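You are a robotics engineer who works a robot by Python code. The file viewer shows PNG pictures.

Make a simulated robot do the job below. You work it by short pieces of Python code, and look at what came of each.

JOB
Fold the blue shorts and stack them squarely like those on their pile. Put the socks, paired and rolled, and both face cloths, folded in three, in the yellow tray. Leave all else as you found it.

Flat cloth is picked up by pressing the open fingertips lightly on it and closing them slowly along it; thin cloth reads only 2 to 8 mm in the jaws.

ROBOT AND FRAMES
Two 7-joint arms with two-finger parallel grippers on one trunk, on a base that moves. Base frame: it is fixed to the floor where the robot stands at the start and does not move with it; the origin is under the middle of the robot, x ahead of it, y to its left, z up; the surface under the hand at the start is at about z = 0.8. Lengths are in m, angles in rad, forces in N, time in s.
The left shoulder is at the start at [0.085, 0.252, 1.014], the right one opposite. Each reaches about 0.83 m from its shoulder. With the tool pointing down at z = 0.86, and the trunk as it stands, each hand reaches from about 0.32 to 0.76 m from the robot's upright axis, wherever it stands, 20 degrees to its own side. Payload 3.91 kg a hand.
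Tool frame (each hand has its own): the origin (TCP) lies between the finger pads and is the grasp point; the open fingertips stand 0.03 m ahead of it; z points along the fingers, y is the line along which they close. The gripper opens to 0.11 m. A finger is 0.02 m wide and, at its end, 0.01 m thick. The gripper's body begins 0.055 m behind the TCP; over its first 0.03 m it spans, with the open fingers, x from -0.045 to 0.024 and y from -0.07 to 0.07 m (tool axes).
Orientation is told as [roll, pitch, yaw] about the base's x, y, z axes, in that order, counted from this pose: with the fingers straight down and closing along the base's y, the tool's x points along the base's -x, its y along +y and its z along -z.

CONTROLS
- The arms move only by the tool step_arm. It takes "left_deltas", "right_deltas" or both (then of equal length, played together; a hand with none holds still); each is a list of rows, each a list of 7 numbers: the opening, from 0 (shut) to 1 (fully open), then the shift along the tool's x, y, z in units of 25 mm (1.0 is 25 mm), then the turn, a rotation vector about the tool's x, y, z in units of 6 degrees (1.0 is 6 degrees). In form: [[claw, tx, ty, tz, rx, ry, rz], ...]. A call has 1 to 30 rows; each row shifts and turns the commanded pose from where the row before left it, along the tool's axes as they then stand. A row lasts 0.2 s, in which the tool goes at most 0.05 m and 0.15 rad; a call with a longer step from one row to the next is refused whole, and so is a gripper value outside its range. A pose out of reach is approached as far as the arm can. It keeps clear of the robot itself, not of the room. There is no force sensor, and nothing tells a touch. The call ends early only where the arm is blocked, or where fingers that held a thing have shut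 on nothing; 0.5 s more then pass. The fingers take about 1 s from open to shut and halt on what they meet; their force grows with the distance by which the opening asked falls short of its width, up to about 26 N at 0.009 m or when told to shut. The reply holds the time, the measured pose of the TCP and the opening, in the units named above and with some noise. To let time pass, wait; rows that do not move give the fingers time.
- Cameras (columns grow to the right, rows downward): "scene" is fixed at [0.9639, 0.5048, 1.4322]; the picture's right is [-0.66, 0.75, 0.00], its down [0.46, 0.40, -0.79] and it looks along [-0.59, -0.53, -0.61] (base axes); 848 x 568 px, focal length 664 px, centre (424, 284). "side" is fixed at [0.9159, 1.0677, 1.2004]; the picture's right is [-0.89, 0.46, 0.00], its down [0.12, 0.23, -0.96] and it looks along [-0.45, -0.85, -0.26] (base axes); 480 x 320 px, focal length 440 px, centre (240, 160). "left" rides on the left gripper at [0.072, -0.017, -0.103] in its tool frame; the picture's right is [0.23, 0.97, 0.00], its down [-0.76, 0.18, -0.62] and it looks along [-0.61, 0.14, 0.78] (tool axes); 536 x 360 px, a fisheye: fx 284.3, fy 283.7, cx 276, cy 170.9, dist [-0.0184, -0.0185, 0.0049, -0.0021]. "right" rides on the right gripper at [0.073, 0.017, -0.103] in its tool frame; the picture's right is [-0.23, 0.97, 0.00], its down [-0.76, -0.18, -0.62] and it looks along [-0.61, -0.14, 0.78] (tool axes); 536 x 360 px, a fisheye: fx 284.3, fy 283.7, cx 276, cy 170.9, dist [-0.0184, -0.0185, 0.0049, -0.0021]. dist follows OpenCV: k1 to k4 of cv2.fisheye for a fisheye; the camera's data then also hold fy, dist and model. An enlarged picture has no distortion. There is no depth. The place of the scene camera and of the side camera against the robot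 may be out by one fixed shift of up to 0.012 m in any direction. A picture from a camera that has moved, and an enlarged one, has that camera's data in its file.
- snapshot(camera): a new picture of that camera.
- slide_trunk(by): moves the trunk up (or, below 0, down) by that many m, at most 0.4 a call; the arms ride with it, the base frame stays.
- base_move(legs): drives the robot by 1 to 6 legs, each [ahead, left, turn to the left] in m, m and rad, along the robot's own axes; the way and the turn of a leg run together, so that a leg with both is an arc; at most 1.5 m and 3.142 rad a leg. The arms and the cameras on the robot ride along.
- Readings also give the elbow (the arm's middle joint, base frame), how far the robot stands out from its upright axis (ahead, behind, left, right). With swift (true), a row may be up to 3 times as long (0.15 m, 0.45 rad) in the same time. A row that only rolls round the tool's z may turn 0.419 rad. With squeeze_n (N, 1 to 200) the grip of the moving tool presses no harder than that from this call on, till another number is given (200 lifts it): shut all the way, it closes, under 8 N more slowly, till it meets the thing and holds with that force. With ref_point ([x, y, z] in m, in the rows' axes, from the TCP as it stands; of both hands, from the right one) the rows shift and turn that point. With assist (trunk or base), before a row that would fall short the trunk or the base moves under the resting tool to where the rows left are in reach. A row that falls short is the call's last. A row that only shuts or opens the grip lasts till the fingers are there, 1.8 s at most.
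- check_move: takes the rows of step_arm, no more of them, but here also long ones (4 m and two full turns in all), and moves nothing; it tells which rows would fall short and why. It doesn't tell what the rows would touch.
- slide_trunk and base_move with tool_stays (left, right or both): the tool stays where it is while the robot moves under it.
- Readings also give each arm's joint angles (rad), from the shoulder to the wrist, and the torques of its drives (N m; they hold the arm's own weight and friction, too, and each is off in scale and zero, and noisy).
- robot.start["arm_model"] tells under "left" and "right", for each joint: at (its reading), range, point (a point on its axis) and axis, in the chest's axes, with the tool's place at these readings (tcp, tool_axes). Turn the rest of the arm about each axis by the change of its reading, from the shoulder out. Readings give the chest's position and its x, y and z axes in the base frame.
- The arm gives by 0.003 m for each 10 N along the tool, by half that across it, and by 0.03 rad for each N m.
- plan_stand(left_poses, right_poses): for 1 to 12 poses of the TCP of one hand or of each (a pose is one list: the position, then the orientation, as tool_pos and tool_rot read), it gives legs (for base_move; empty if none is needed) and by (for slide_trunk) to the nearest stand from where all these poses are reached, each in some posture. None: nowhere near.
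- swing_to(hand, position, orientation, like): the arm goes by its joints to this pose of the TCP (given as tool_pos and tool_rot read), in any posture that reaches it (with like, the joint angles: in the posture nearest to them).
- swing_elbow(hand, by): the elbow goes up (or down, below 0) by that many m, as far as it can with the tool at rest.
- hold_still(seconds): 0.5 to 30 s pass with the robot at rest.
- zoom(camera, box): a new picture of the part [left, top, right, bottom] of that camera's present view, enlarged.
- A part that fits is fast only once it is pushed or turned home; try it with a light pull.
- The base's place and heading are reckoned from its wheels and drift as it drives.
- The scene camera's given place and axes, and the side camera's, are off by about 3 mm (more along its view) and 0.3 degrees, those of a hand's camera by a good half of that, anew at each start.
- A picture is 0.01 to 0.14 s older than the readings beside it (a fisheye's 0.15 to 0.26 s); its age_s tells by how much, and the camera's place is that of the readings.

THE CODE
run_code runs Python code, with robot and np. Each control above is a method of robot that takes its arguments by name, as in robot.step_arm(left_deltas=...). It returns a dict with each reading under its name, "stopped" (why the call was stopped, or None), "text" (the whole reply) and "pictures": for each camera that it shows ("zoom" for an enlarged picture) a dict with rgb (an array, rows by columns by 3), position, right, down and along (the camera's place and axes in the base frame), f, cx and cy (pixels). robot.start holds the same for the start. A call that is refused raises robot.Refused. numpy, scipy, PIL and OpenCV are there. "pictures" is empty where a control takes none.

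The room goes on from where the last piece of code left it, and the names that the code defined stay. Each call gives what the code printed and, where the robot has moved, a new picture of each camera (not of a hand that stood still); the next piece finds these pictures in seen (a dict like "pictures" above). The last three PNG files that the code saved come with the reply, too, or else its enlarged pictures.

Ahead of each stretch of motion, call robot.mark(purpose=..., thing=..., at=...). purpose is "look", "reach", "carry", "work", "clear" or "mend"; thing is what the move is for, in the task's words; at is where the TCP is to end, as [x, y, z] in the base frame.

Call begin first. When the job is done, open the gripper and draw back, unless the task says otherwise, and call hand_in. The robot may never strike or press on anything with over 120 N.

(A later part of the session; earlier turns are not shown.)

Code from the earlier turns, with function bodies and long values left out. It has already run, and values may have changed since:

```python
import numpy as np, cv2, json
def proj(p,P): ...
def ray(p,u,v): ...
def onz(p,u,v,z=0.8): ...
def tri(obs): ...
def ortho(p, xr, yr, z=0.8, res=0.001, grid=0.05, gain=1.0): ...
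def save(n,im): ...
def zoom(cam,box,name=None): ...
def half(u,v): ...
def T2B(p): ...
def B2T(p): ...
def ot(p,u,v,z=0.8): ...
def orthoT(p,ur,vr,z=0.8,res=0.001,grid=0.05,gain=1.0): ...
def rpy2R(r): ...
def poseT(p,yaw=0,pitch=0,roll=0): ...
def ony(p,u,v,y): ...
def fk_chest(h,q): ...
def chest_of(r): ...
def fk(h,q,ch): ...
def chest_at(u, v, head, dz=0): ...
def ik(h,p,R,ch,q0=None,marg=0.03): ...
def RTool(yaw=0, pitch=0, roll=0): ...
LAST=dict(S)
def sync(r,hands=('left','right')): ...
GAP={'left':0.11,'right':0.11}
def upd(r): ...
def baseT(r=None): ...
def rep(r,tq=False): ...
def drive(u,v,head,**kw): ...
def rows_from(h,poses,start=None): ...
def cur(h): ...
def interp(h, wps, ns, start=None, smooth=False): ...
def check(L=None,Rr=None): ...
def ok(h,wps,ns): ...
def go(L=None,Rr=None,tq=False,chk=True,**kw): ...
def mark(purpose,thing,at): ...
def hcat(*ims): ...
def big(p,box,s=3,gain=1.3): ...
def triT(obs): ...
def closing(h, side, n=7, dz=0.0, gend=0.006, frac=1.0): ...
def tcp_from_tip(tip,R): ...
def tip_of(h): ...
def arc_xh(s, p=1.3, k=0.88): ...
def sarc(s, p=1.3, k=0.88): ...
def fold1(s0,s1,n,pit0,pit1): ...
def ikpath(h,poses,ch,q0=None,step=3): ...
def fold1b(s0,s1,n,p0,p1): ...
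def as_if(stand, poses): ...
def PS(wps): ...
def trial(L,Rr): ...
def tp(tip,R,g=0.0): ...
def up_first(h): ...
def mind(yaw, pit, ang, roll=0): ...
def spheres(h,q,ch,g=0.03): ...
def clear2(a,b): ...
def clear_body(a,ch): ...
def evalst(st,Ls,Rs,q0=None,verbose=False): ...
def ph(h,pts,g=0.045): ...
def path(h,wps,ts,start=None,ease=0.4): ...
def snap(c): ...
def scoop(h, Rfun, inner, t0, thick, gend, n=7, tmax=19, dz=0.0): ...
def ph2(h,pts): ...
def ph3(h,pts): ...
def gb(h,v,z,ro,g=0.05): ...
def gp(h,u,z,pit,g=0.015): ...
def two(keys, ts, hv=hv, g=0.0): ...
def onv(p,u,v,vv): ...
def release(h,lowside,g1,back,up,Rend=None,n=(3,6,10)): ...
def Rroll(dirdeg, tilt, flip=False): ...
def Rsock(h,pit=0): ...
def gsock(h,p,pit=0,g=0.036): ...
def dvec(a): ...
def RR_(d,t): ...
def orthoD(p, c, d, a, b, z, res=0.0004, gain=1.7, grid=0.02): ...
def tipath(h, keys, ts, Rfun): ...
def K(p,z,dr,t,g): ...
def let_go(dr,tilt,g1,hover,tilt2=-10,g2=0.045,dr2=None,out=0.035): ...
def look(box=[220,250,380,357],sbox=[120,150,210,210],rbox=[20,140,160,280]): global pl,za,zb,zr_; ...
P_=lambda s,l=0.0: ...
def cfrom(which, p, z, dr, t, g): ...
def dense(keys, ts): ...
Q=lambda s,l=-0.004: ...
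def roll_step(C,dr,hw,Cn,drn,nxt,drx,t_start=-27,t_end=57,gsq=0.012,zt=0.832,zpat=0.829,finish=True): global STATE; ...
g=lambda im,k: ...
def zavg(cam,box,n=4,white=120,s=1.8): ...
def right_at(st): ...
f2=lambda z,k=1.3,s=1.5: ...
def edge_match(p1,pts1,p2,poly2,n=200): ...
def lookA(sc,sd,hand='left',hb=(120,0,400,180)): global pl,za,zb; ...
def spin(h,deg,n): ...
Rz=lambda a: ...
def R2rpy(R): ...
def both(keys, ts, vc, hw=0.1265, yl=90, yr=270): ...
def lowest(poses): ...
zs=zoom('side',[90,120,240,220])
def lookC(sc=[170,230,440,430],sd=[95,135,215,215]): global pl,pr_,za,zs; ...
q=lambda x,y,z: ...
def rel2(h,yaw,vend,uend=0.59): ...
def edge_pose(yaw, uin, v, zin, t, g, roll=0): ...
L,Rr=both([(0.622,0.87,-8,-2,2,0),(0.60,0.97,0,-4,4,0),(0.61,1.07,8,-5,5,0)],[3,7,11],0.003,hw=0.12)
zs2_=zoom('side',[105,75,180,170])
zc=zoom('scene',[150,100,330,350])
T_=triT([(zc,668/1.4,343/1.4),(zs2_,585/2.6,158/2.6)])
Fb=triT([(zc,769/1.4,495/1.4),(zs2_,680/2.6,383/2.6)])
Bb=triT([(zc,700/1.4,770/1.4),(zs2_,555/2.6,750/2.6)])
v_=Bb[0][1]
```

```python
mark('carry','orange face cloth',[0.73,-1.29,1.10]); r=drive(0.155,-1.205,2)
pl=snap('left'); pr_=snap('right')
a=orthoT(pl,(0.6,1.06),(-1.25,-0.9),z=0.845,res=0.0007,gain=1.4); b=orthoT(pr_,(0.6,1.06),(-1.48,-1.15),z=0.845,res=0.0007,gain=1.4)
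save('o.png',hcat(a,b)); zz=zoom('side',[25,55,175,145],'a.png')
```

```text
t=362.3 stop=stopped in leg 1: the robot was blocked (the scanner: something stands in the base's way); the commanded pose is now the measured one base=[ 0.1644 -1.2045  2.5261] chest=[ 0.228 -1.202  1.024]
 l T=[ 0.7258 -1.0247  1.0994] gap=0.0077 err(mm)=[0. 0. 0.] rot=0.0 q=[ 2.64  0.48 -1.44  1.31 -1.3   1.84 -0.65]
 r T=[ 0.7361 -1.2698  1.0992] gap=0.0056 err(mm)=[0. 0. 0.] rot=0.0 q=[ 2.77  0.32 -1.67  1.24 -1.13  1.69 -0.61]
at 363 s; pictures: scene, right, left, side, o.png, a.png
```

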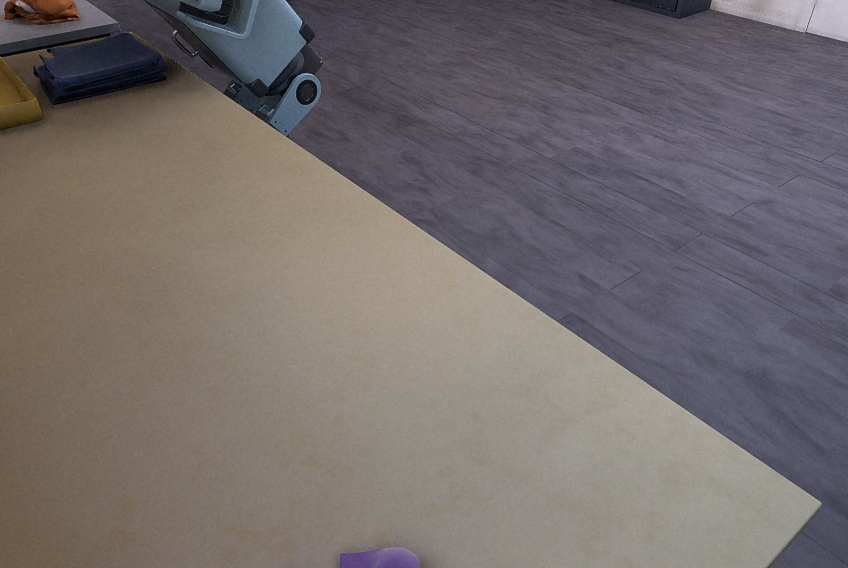

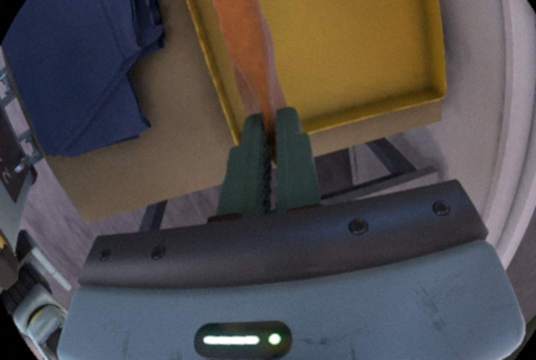

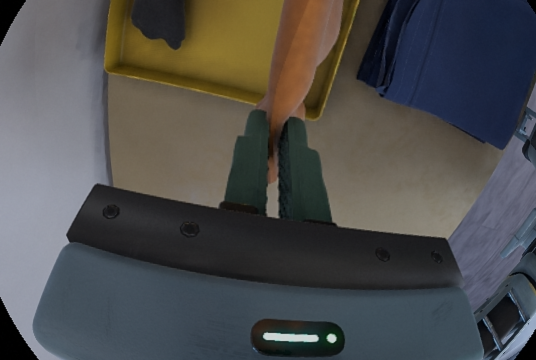

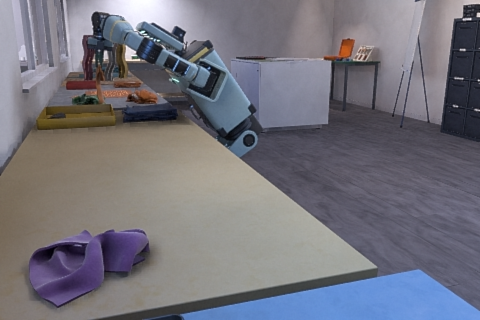

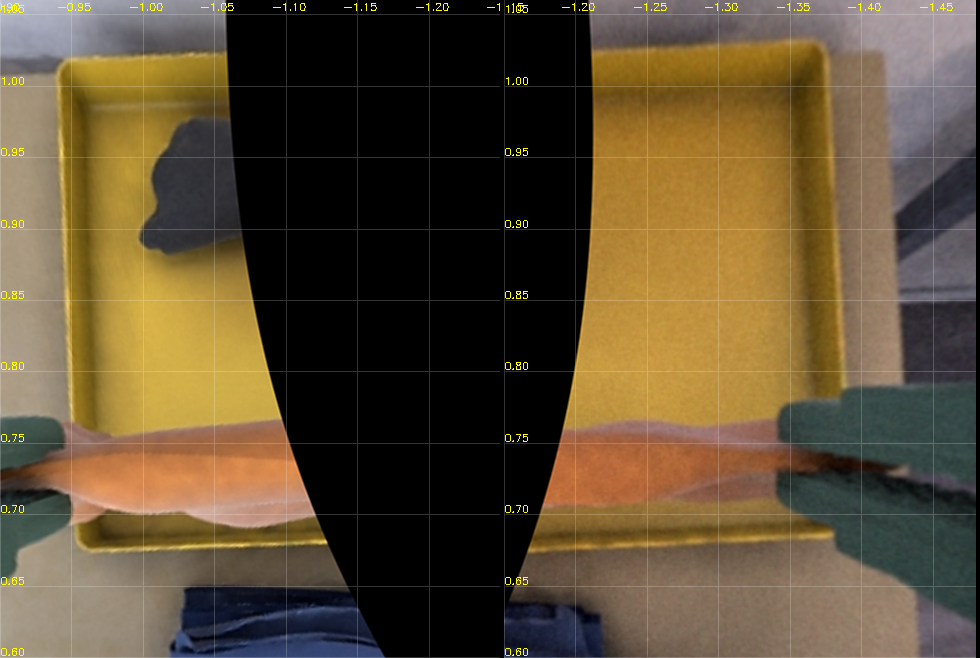

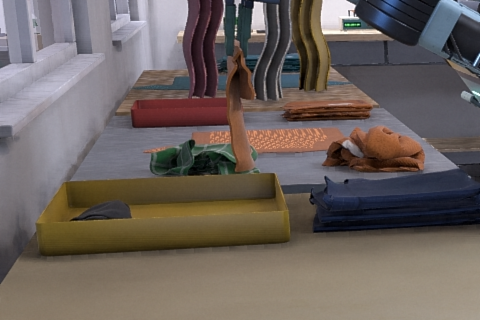

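```python
GAP['left']=GAP['right']=0.0
def both2(keys,ts,vc,hw=0.12,psi=2.0):
    # keys: (u,z,pitch,rollL,rollR,gap[,du_left,du_right,dz_left,dz_right])
    Z=Rz(psi); s=np.sin(np.deg2rad(psi))*hw; e=lambda k,i:(k[i] if len(k)>i else 0)
    vc=np.broadcast_to(vc,len(keys))
    L=path('left',[tp((k[0]-s+e(k,6),c+hw,k[1]+e(k,8)),Z@RTool(90,k[2],k[3]),k[5]) for k,c in zip(keys,vc)],ts)
    Rr=path('right',[tp((k[0]+s+e(k,7),c-hw,k[1]+e(k,9)),Z@RTool(270,k[2],k[4]),k[5]) for k,c in zip(keys,vc)],ts)
    return L,Rr
L,Rr=both2([(0.78,1.01,10,-4,4,0),(0.815,0.968,12,-3,3,0),(0.865,0.922,15,-2,2,0),(0.903,0.884,18,-2,2,0)],[4,7,11,15],[-1.185,-1.19,-1.19,-1.19])
print(evalst(tuple(baseT()),L,Rr),trial(L,Rr))
```

```text
[0.    0.05  0.205 0.854] every row is in reach
at 363 s; pictures: scene, side
```

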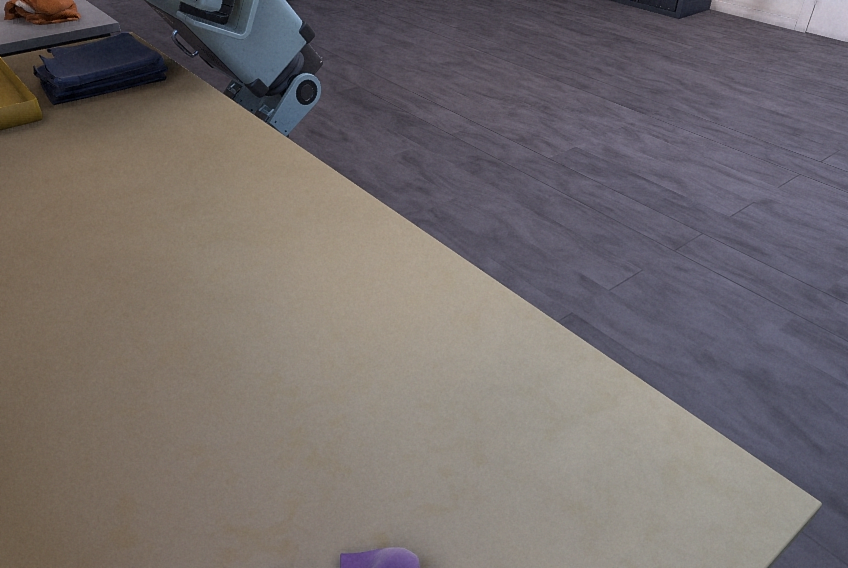

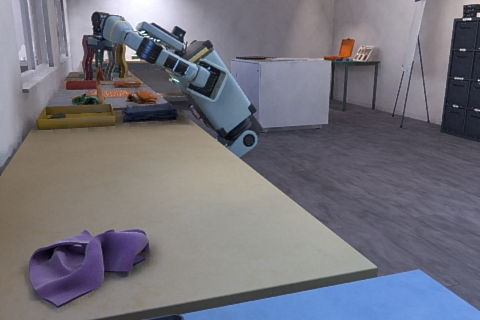

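```python
L,Rr=both2([(0.752,1.01,10,-4,4,0),(0.79,0.968,12,-3,3,0),(0.85,0.925,15,-2,2,0),(0.903,0.886,18,-2,2,0)],[4,7,11,15],[-1.185,-1.19,-1.19,-1.19])
mark('work','orange face cloth',B2T(Rr[-1][0])); r=go(L,Rr)
def lookT(ur=(0.66,1.0),z=0.806):
    global pl,pr_,zs
    pl=snap('left'); pr_=snap('right'); zs=zoom('side',[30,85,125,140])
    a=orthoT(pl,ur,(-1.18,-0.94),z=z,res=0.0006,grid=0.02,gain=1.5); b=orthoT(pr_,ur,(-1.42,-1.2),z=z,res=0.0006,grid=0.02,gain=1.5)
    save('o.png',hcat(a,b)); save('z2.png',hcat(big(pl,(100,0,436,220),2,1.5),big(pr_,(100,0,436,220),2,1.5))); save('z1.png',f2(zs,1.3,2))
lookT()
```

```text
t=366.3 stop=None base=[ 0.1644 -1.2045  2.5261] chest=[ 0.228 -1.203  1.023]
 l T=[ 0.8891 -1.0689  0.9146] gap=0.0073 err(mm)=[-0.4  0.4  0.1] rot=0.3 q=[ 2.33  0.15 -1.58  0.79 -1.64  1.41 -0.92]
 r T=[ 0.8982 -1.3105  0.9141] gap=0.0056 err(mm)=[ 0.2  0.9 -0.4] rot=0.1 q=[ 2.42  0.23 -1.81  0.88 -1.44  1.31 -0.91]
at 366 s; pictures: scene, right, left, side, o.png, z2.png, z1.png
```

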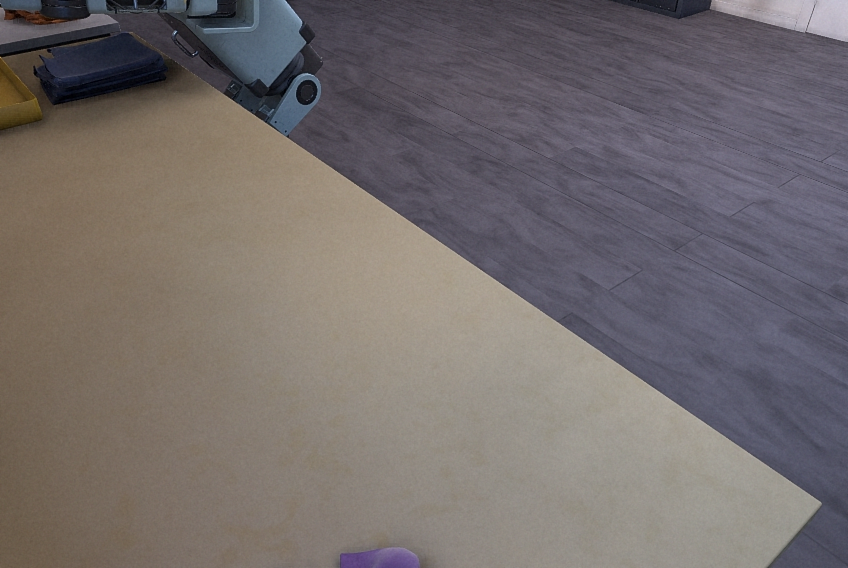

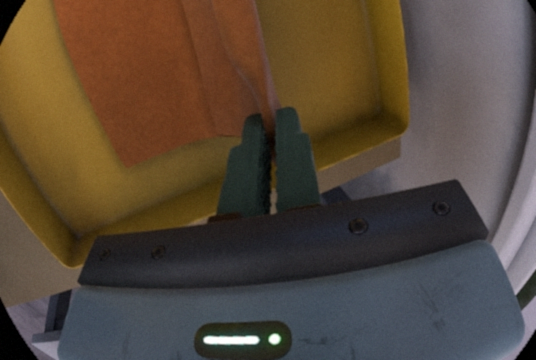

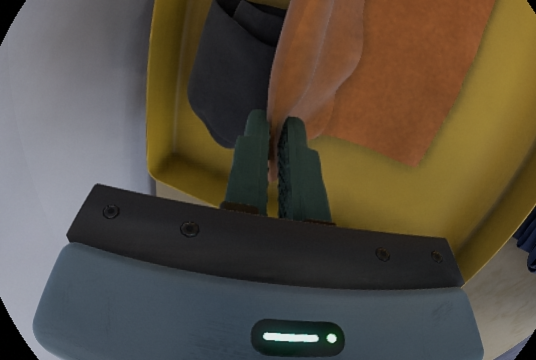

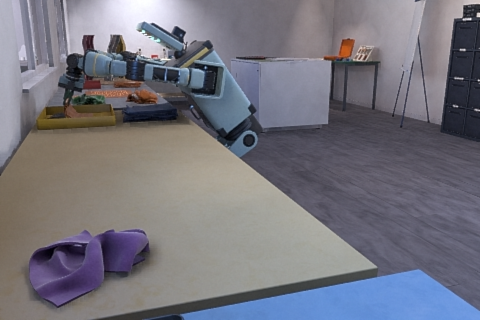

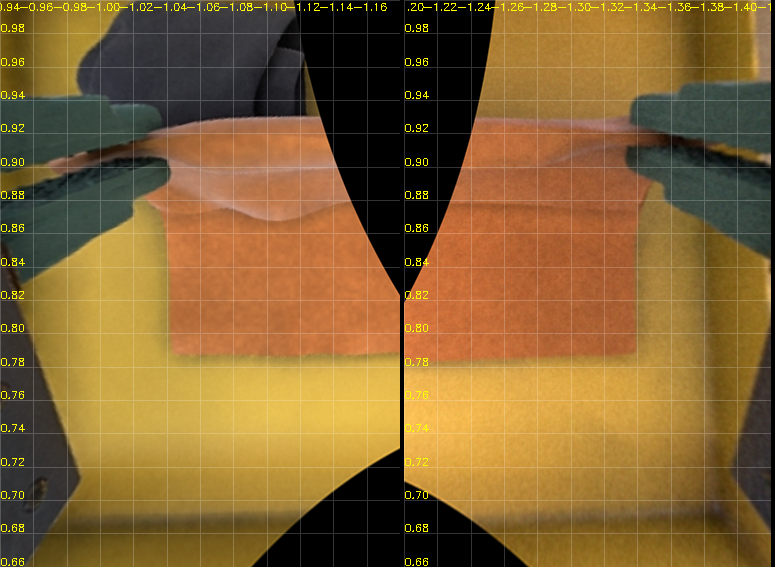

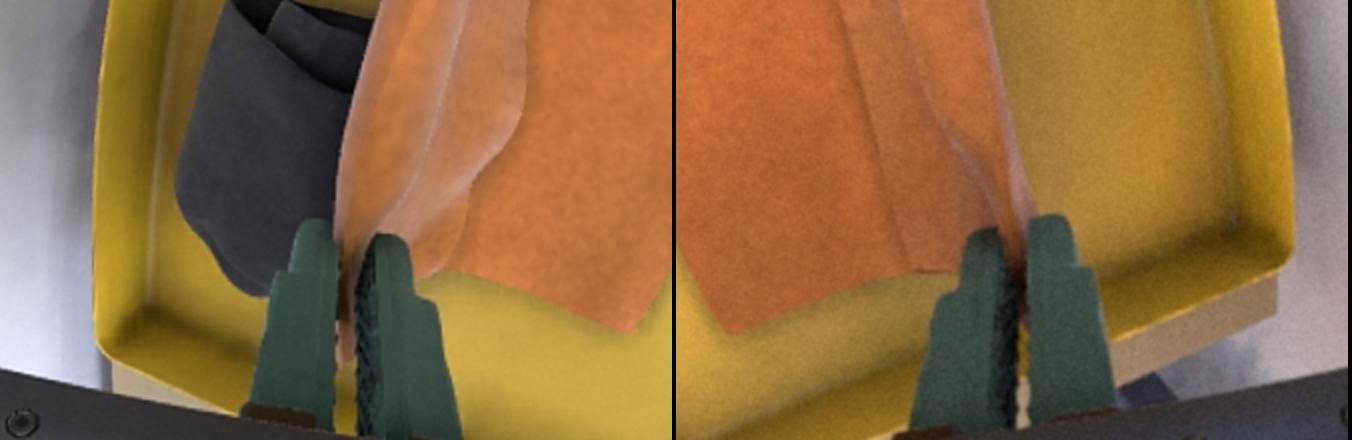

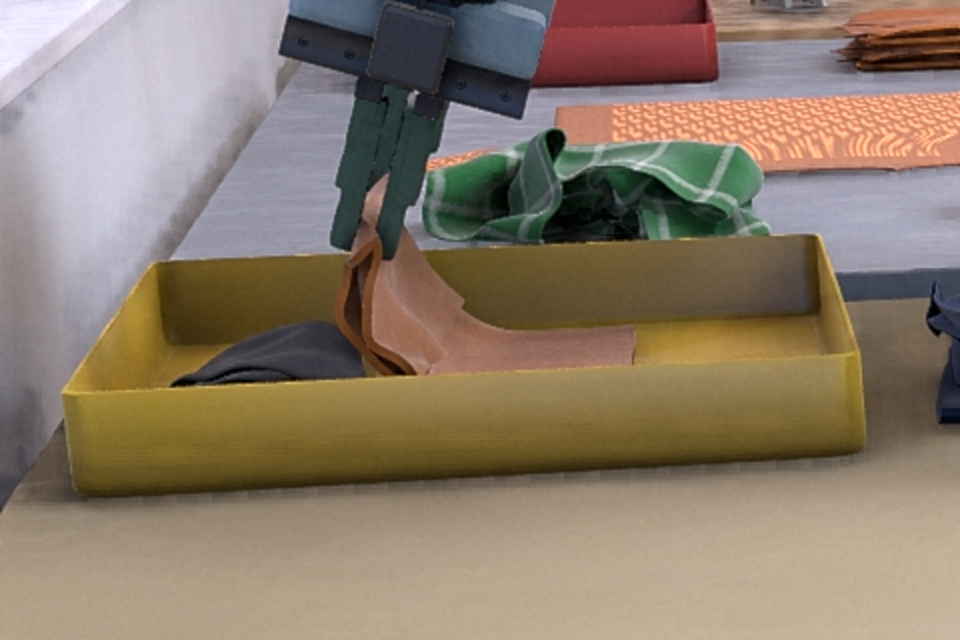

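```python
L,Rr=both2([(0.916,0.887,18,-2,2,0,0.002,0),(0.880,0.889,21,-2,2,0),(0.853,0.877,26,-2,2,0),(0.829,0.852,32,-2,2,0),(0.814,0.820,36,-2,2,0,0.001,-0.002)],[2,6,8,10,13],-1.19)
print(evalst(tuple(baseT()),L,Rr),trial(L,Rr),lowest(L),lowest(Rr))
mark('work','orange face cloth',B2T(Rr[-1][0])); r=go(L,Rr)
lookT(z=0.812)
```

```text
[0.    0.049 0.176 0.693] every row is in reach 0.846 0.846
t=369.6 stop=None base=[ 0.1644 -1.2045  2.5261] chest=[ 0.228 -1.203  1.024]
 l T=[ 0.793  -1.069   0.8441] gap=0.0070 err(mm)=[-0.2  0.8 -0.2] rot=0.3 q=[ 2.28  0.51 -1.74  1.72 -2.11  1.21 -0.22]
 r T=[ 0.7985 -1.3106  0.8444] gap=0.0053 err(mm)=[-0.1  0.8  0.1] rot=0.2 q=[ 2.47  0.53 -1.99  1.77 -2.03  1.06 -0.12]
at 370 s; pictures: scene, right, left, side, o.png, z2.png, z1.png
```

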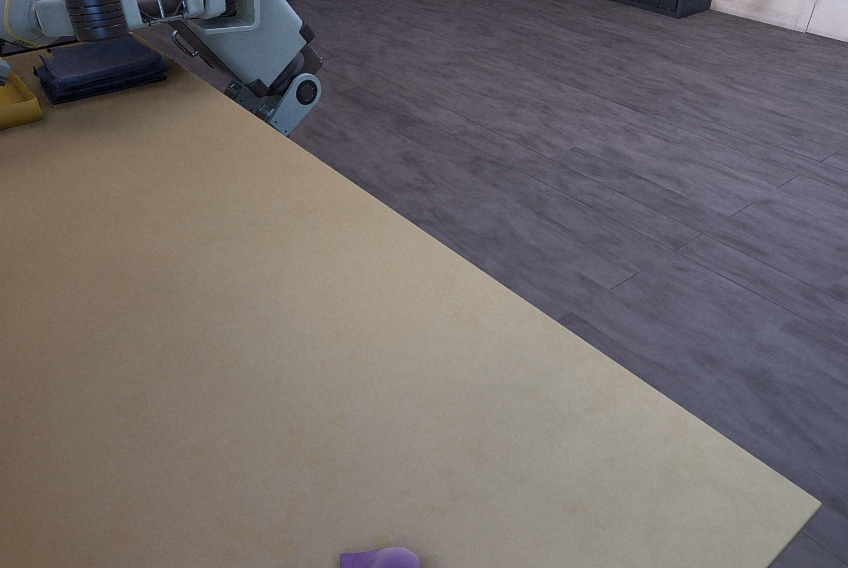

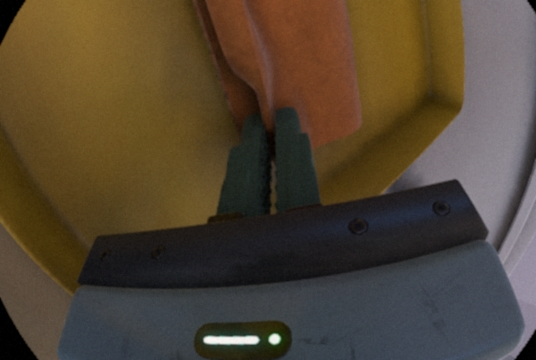

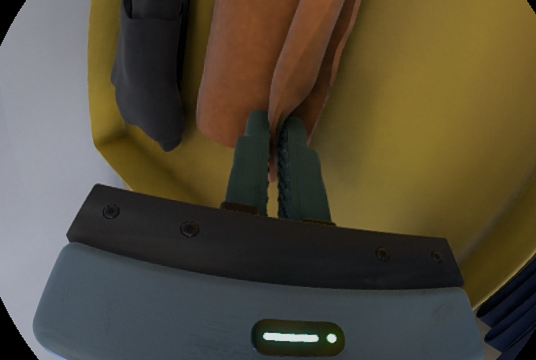

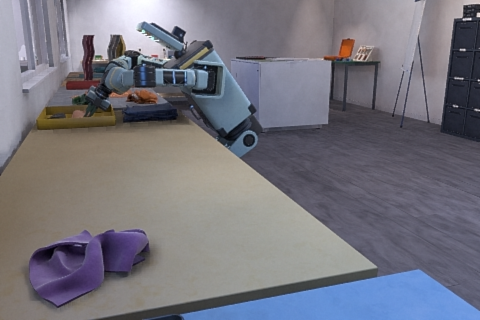

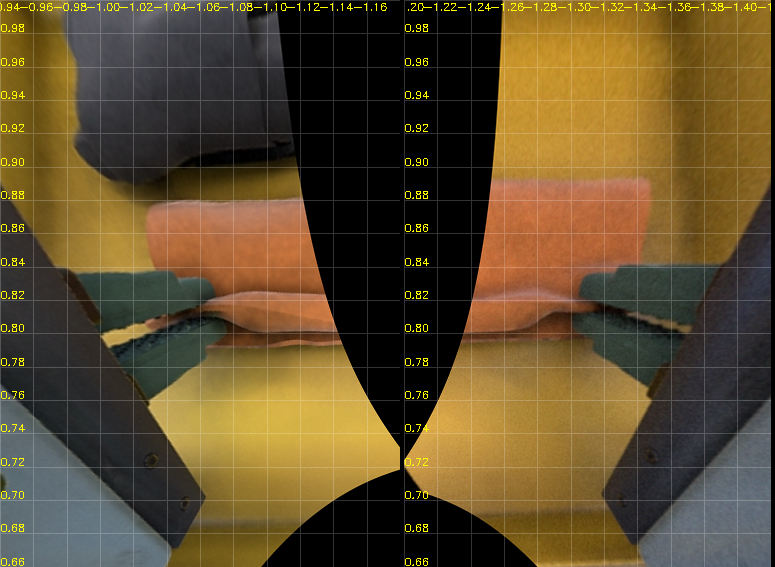

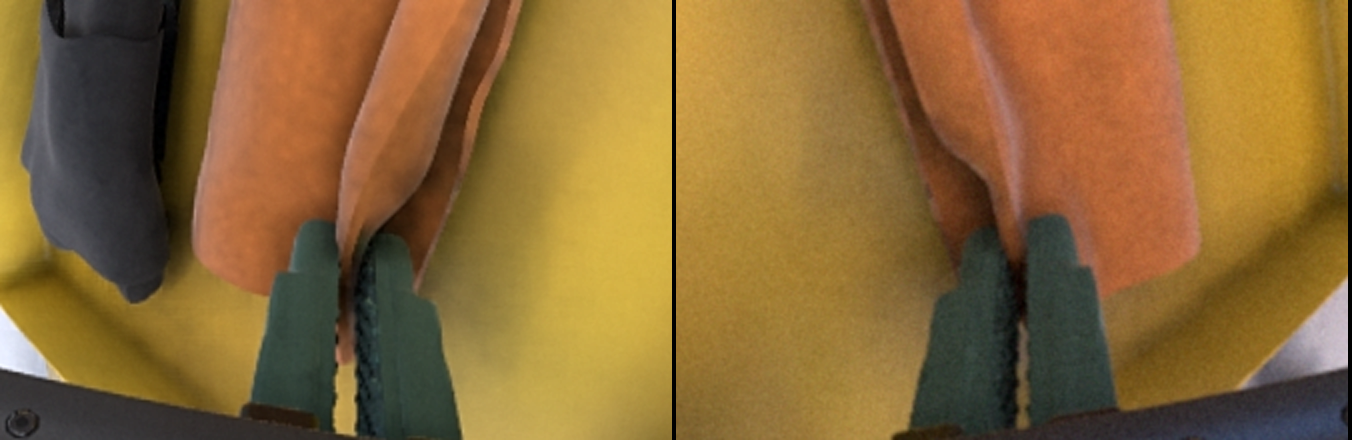

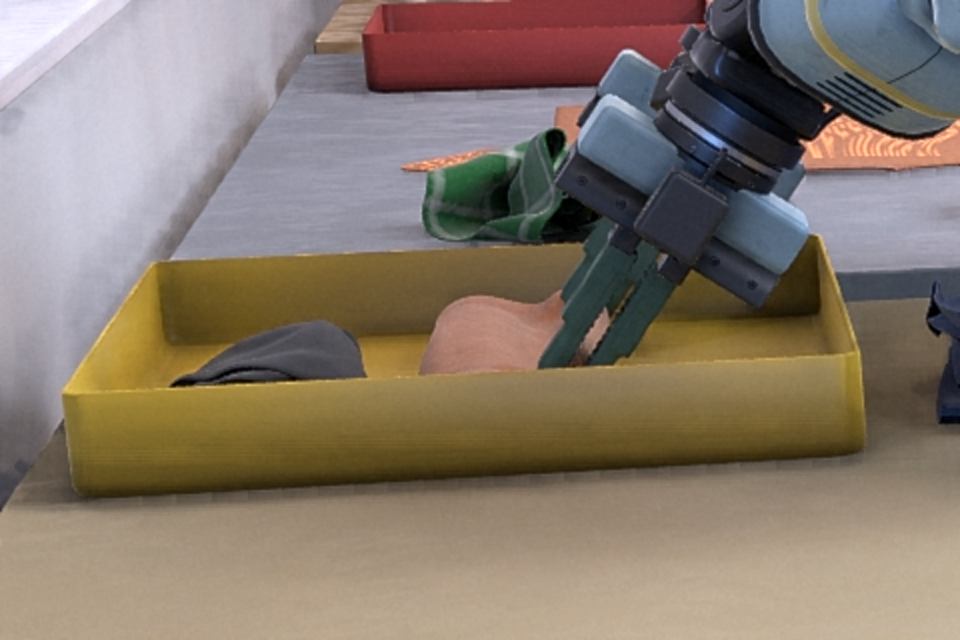

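```python
def rel3(h,yaw,roll,endp,pitch=12,g1=0.022,back=(-0.028,0,0.006),mid=(-0.03,0,0.055)):
    p,R,g=cur(h); g0=LAST[h+'_finger_gap']; y=B2T(R[:,1]); y=y*np.sign(-y[2])
    p1=p-y*(g1-g0)/2
    out=[(T2B(p+(p1-p)*f),R,g0+(g1-g0)*f) for f in (0.5,1.0)]
    return out+path(h,[(p1+back,R,g1),(p1+mid,None,0.035),tp(endp,Rz(2)@RTool(yaw,pitch,roll),0.06)],[3,6,11],start=(p1,R,g1))
L=rel3('left',90,-2,(0.79,-1.075,0.945)); Rr=rel3('right',270,2,(0.80,-1.305,0.945))
print(evalst(tuple(baseT()),L,Rr),trial(L,Rr),lowest(L),lowest(Rr))
mark('clear','orange face cloth',B2T(Rr[-1][0])); r=go(L,Rr)
lookT(z=0.815)
```

```text
[0.    0.04  0.158 1.343] every row is in reach 0.8482 0.8485
t=373.2 stop=None base=[ 0.1644 -1.2045  2.5261] chest=[ 0.228 -1.203  1.024]
 l T=[ 0.7833 -1.0738  0.9738] gap=0.0602 err(mm)=[-0.5  0.4 -0.5] rot=0.2 q=[ 2.46  0.37 -1.56  1.31 -1.5   1.59 -0.62]
 r T=[ 0.7946 -1.3067  0.9746] gap=0.0598 err(mm)=[ 0.8 -0.5  0.3] rot=0.3 q=[ 2.61  0.41 -1.8   1.34 -1.32  1.45 -0.66]
at 373 s; pictures: scene, right, left, side, o.png, z2.png, z1.png
```

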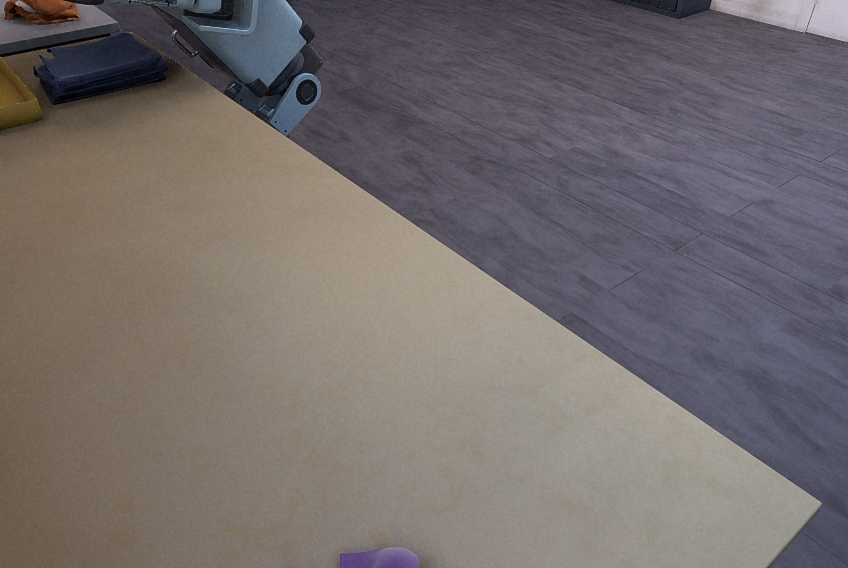

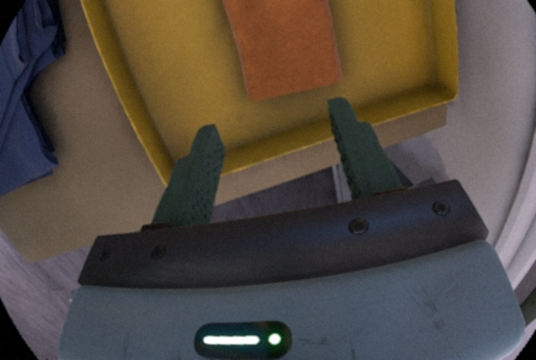

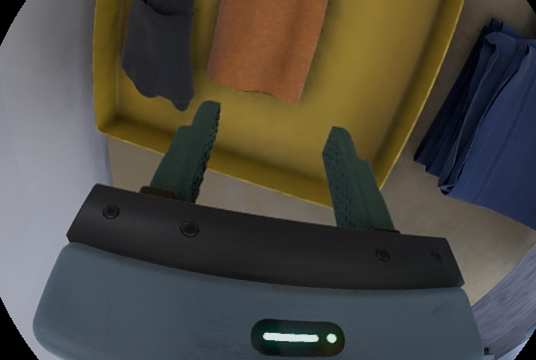

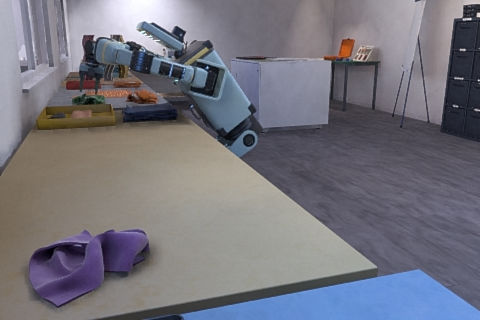

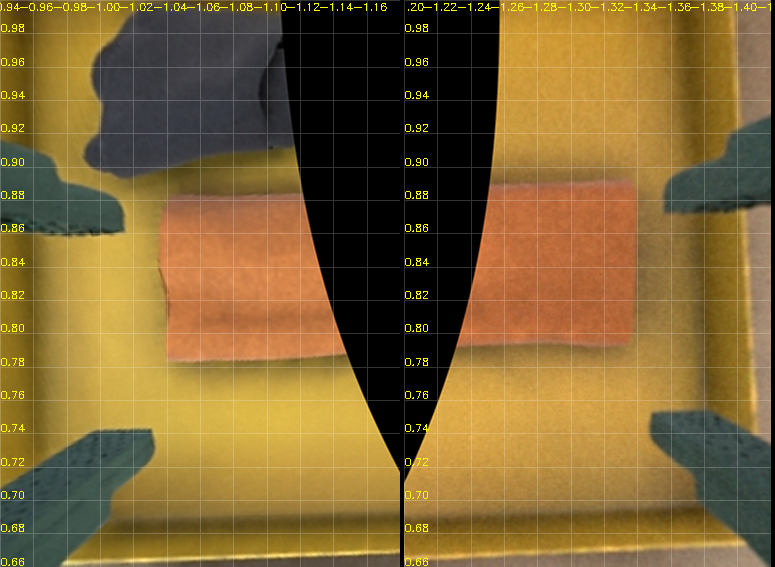

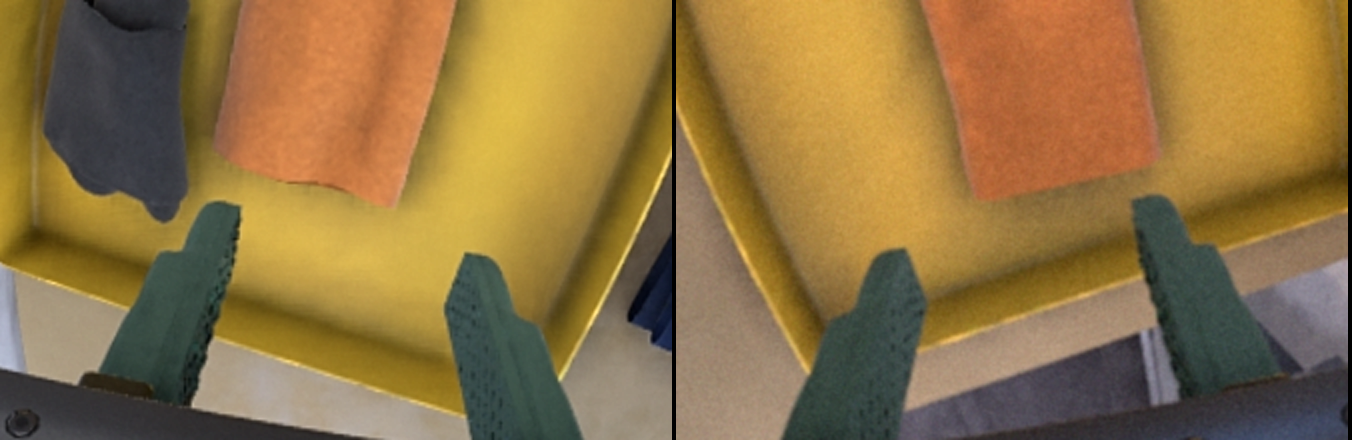

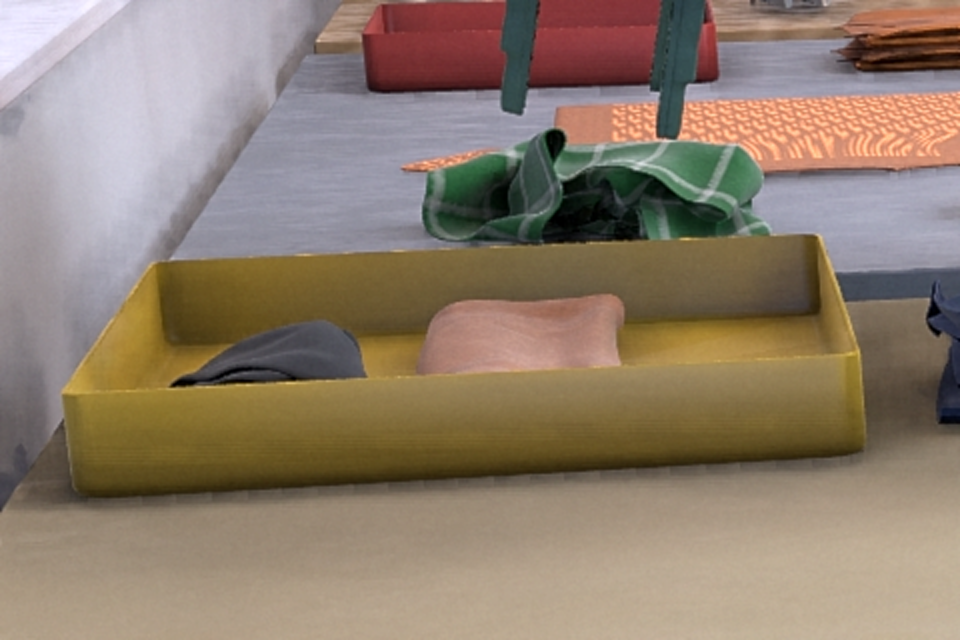

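```python
L,Rr=both2([(0.832,0.86,3,-1,1,0.05),(0.836,0.8135,1,-1,1,0.046),(0.855,0.8135,1,-1,1,0.046)],[4,7,11],-1.19,hw=0.116)
print(evalst(tuple(baseT()),L,Rr),trial(L,Rr),lowest(L),lowest(Rr))
mark('work','orange face cloth',B2T(Rr[-1][0])); r=go(L,Rr)
lookT(z=0.815)
```

```text
[0.    0.037 0.202 0.727] every row is in reach 0.8965 0.8965
t=376.0 stop=None base=[ 0.1644 -1.2045  2.5261] chest=[ 0.227 -1.203  1.024]
 l T=[ 0.85   -1.0731  0.8432] gap=0.0462 err(mm)=[-0.4  0.4 -0.3] rot=0.3 q=[ 2.23  0.07 -1.62  0.64 -1.5   1.56 -1.01]
 r T=[ 0.8589 -1.3064  0.8443] gap=0.0455 err(mm)=[0.4 0.1 0.8] rot=0.1 q=[ 2.31  0.16 -1.83  0.75 -1.31  1.48 -0.99]
at 376 s; pictures: scene, right, left, side, o.png, z2.png, z1.png
```

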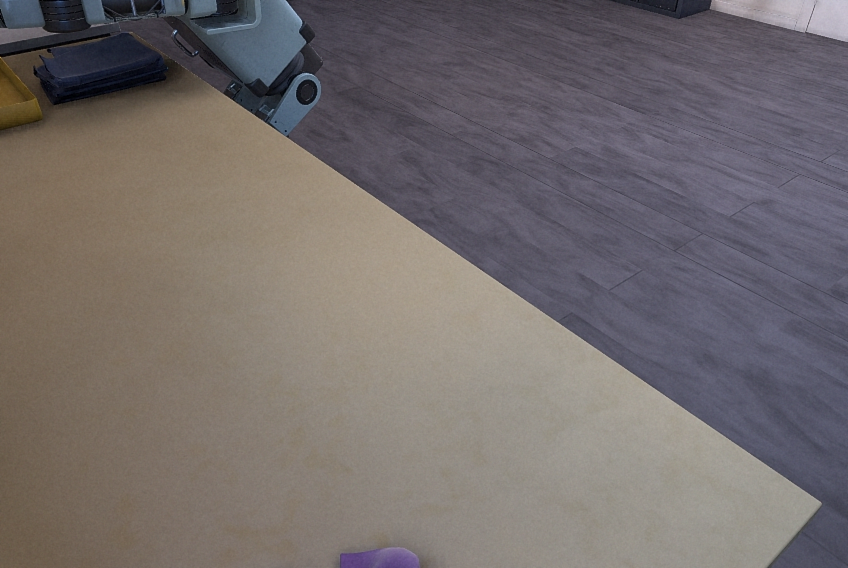

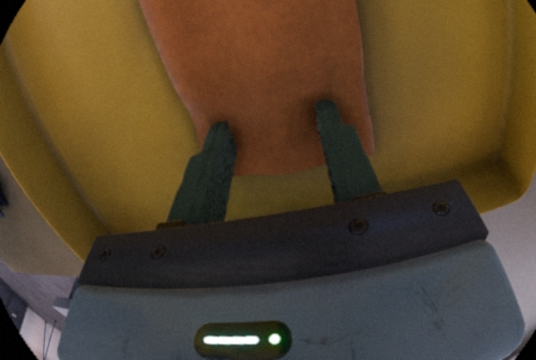

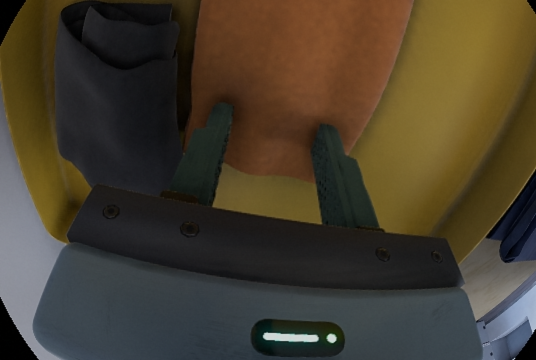

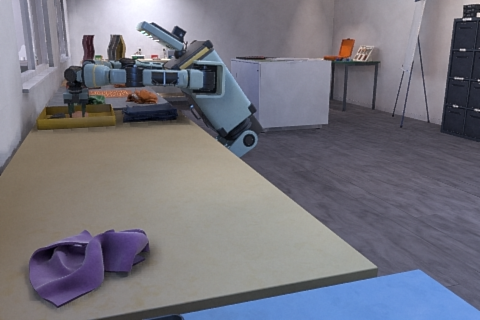

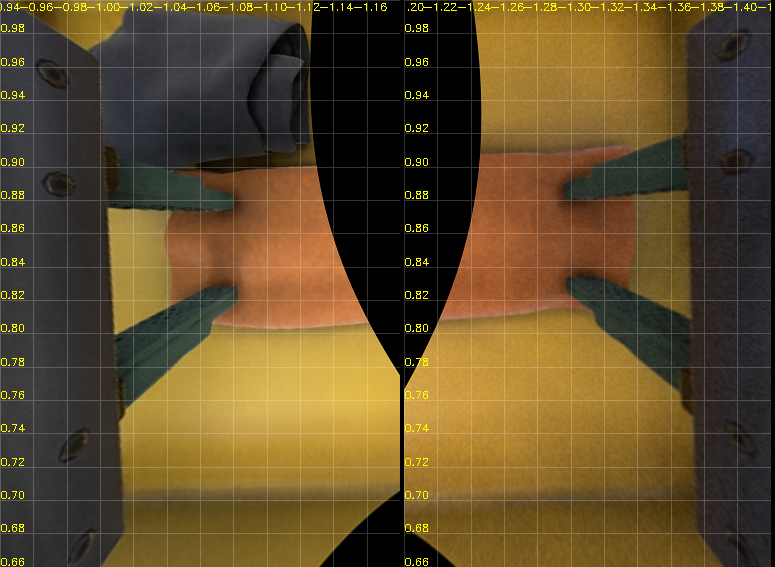

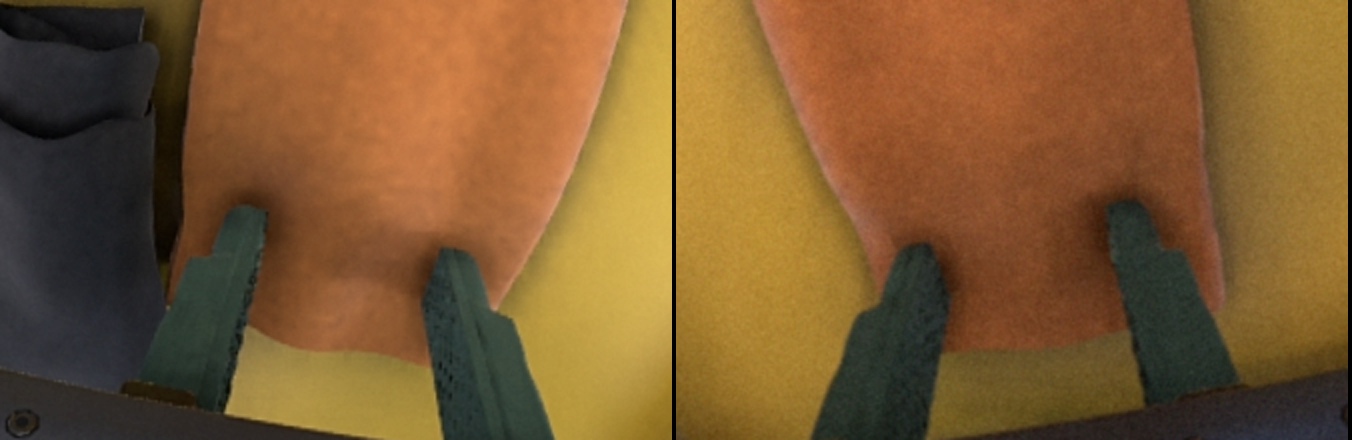

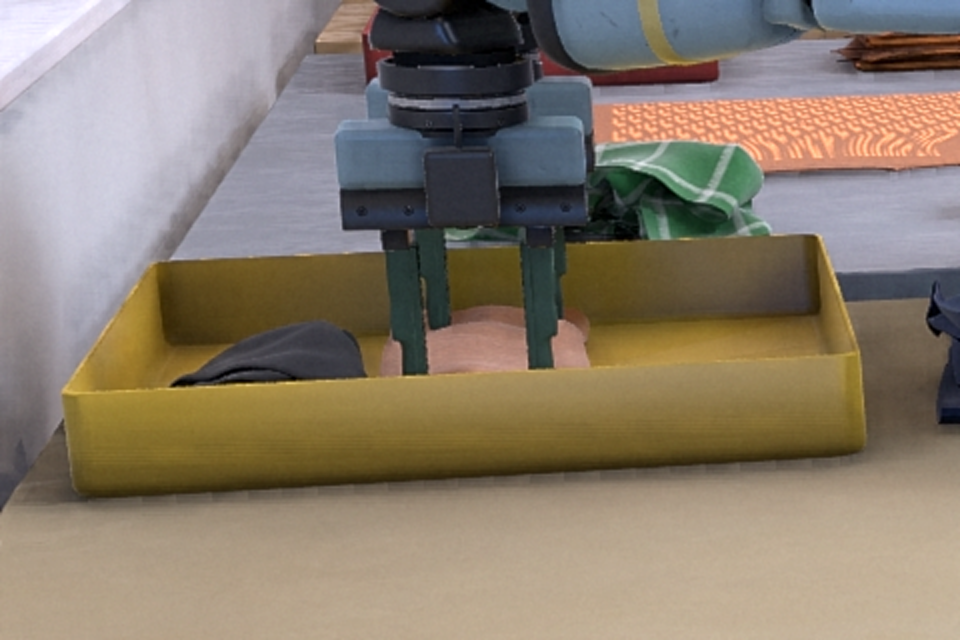

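```python
pL=tip_of('left'); pR=tip_of('right')
L=path('left',[tp(pL+[-0.002,0,0.045],Rz(2)@RTool(90,3,-1),0.046),tp((0.81,-0.98,0.94),Rz(2)@RTool(50,6,-3),0.048),tp((0.785,-0.87,0.96),Rz(2)@RTool(5,8,-4),0.05)],[3,9,15])
Rr=path('right',[tp(pR+[-0.002,0,0.045],Rz(2)@RTool(270,3,1),0.046),tp((0.79,-1.32,0.94),Rz(2)@RTool(270,3,22),0.04),tp((0.71,-1.31,0.98),Rz(2)@RTool(270,0,48),0.032)],[3,9,15])
print(evalst(tuple(baseT()),L,Rr),trial(L,Rr),lowest(L),lowest(Rr))
mark('clear','orange face cloth',B2T(L[-1][0])); r=go(L,Rr)
pl=snap('left'); pr_=snap('right'); save('z2.png',hcat(big(pl,(0,0,536,260),1.3,1.5),big(pr_,(0,0,536,260),1.3,1.5)))
zr=zoom('right',[200,0,480,200]); save('a.png',f2(zr,1.6,1.8))
```

```text
[0.    0.037 0.206 0.753] every row is in reach 0.9068 0.9068
t=380.2 stop=None base=[ 0.1644 -1.2045  2.5261] chest=[ 0.228 -1.202  1.023]
 l T=[ 0.7807 -0.8677  0.9899] gap=0.0490 err(mm)=[-0.   0.3  0.3] rot=0.2 q=[ 2.46  0.72 -1.53  1.25 -1.45  1.7  -2.52]
 r T=[ 0.7112 -1.3325  1.    ] gap=0.0318 err(mm)=[ 0.4 -0.2 -0.1] rot=0.3 q=[ 2.38  0.88 -1.5   1.66 -0.83  1.17 -0.82]
at 380 s; pictures: scene, right, left, side, z2.png, a.png
```

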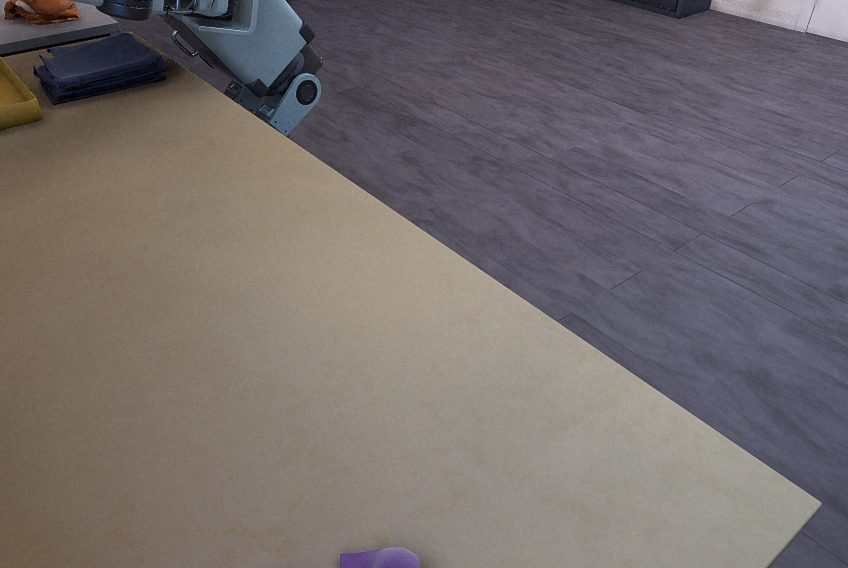

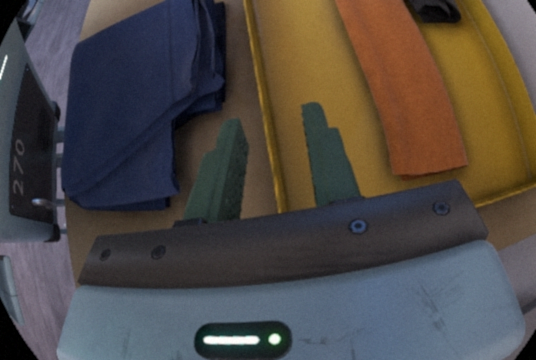

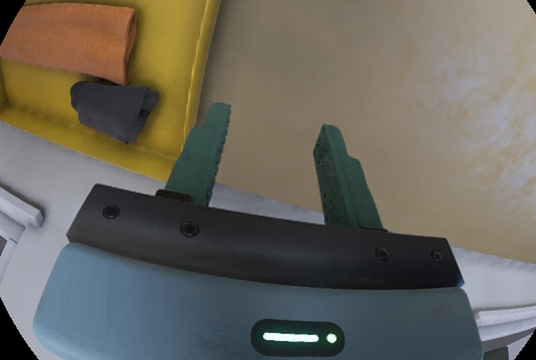

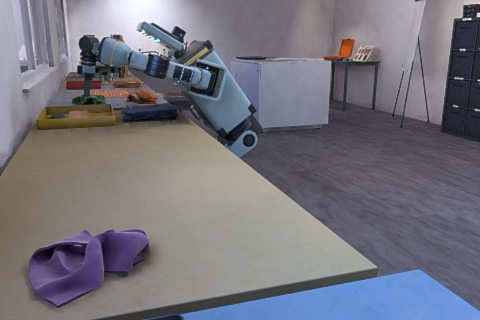

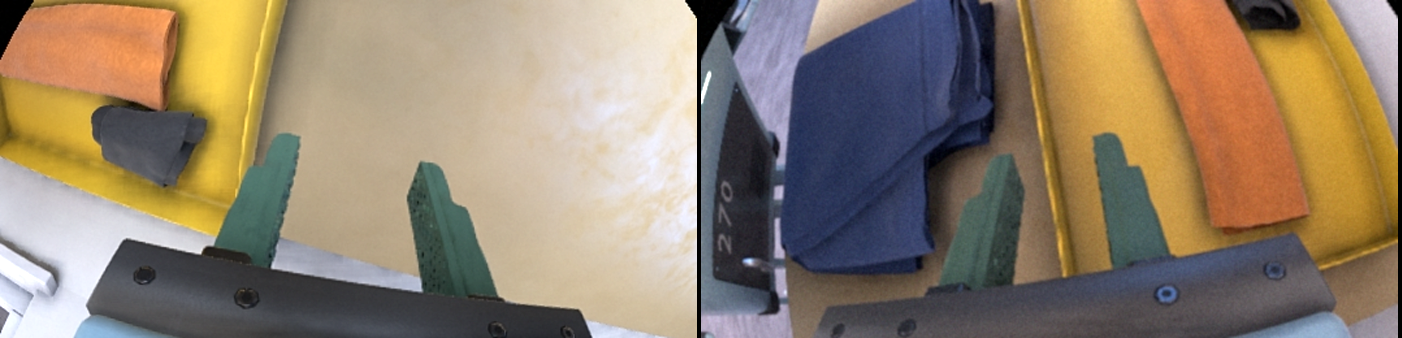

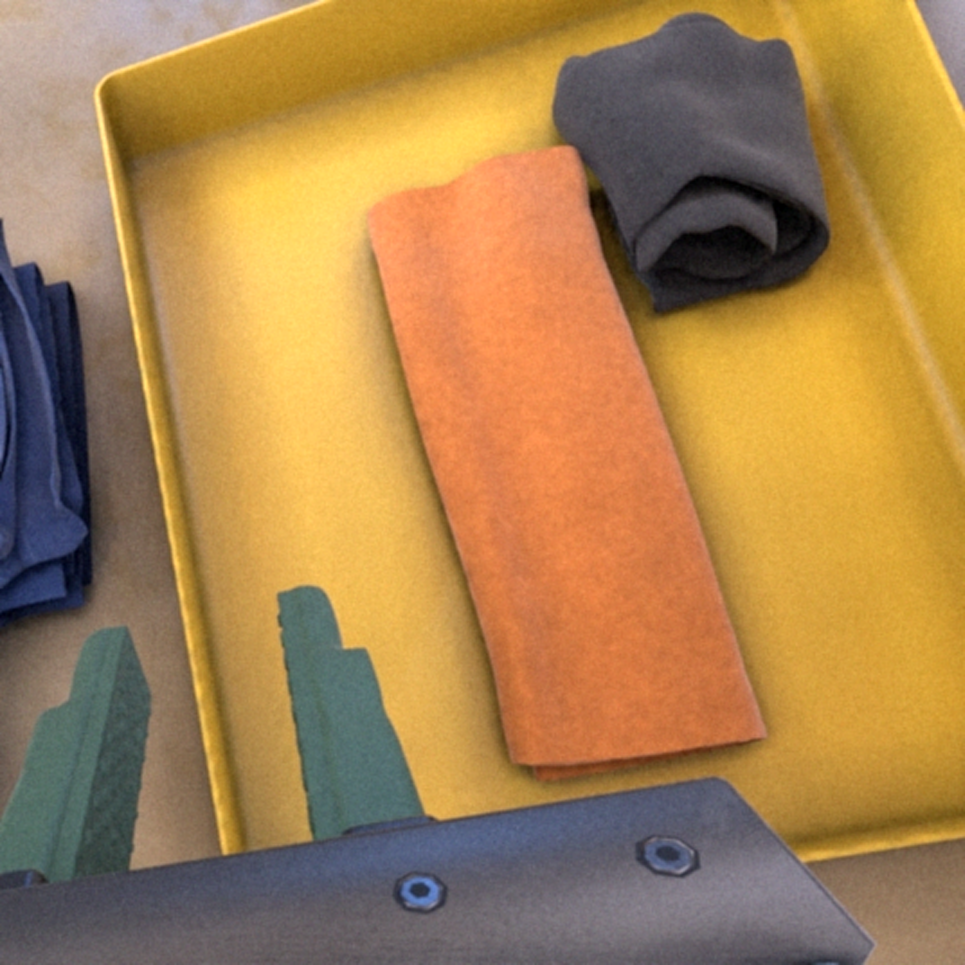

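```python
zl=zoom('left',[90,0,180,90]); save('a.png',f2(zl,1.5,1.6))
zl2=zoom('left',[70,70,170,160]); save('b.png',f2(zl2,2.0,1.4))
```

```text
at 380 s; pictures: a.png, b.png
```

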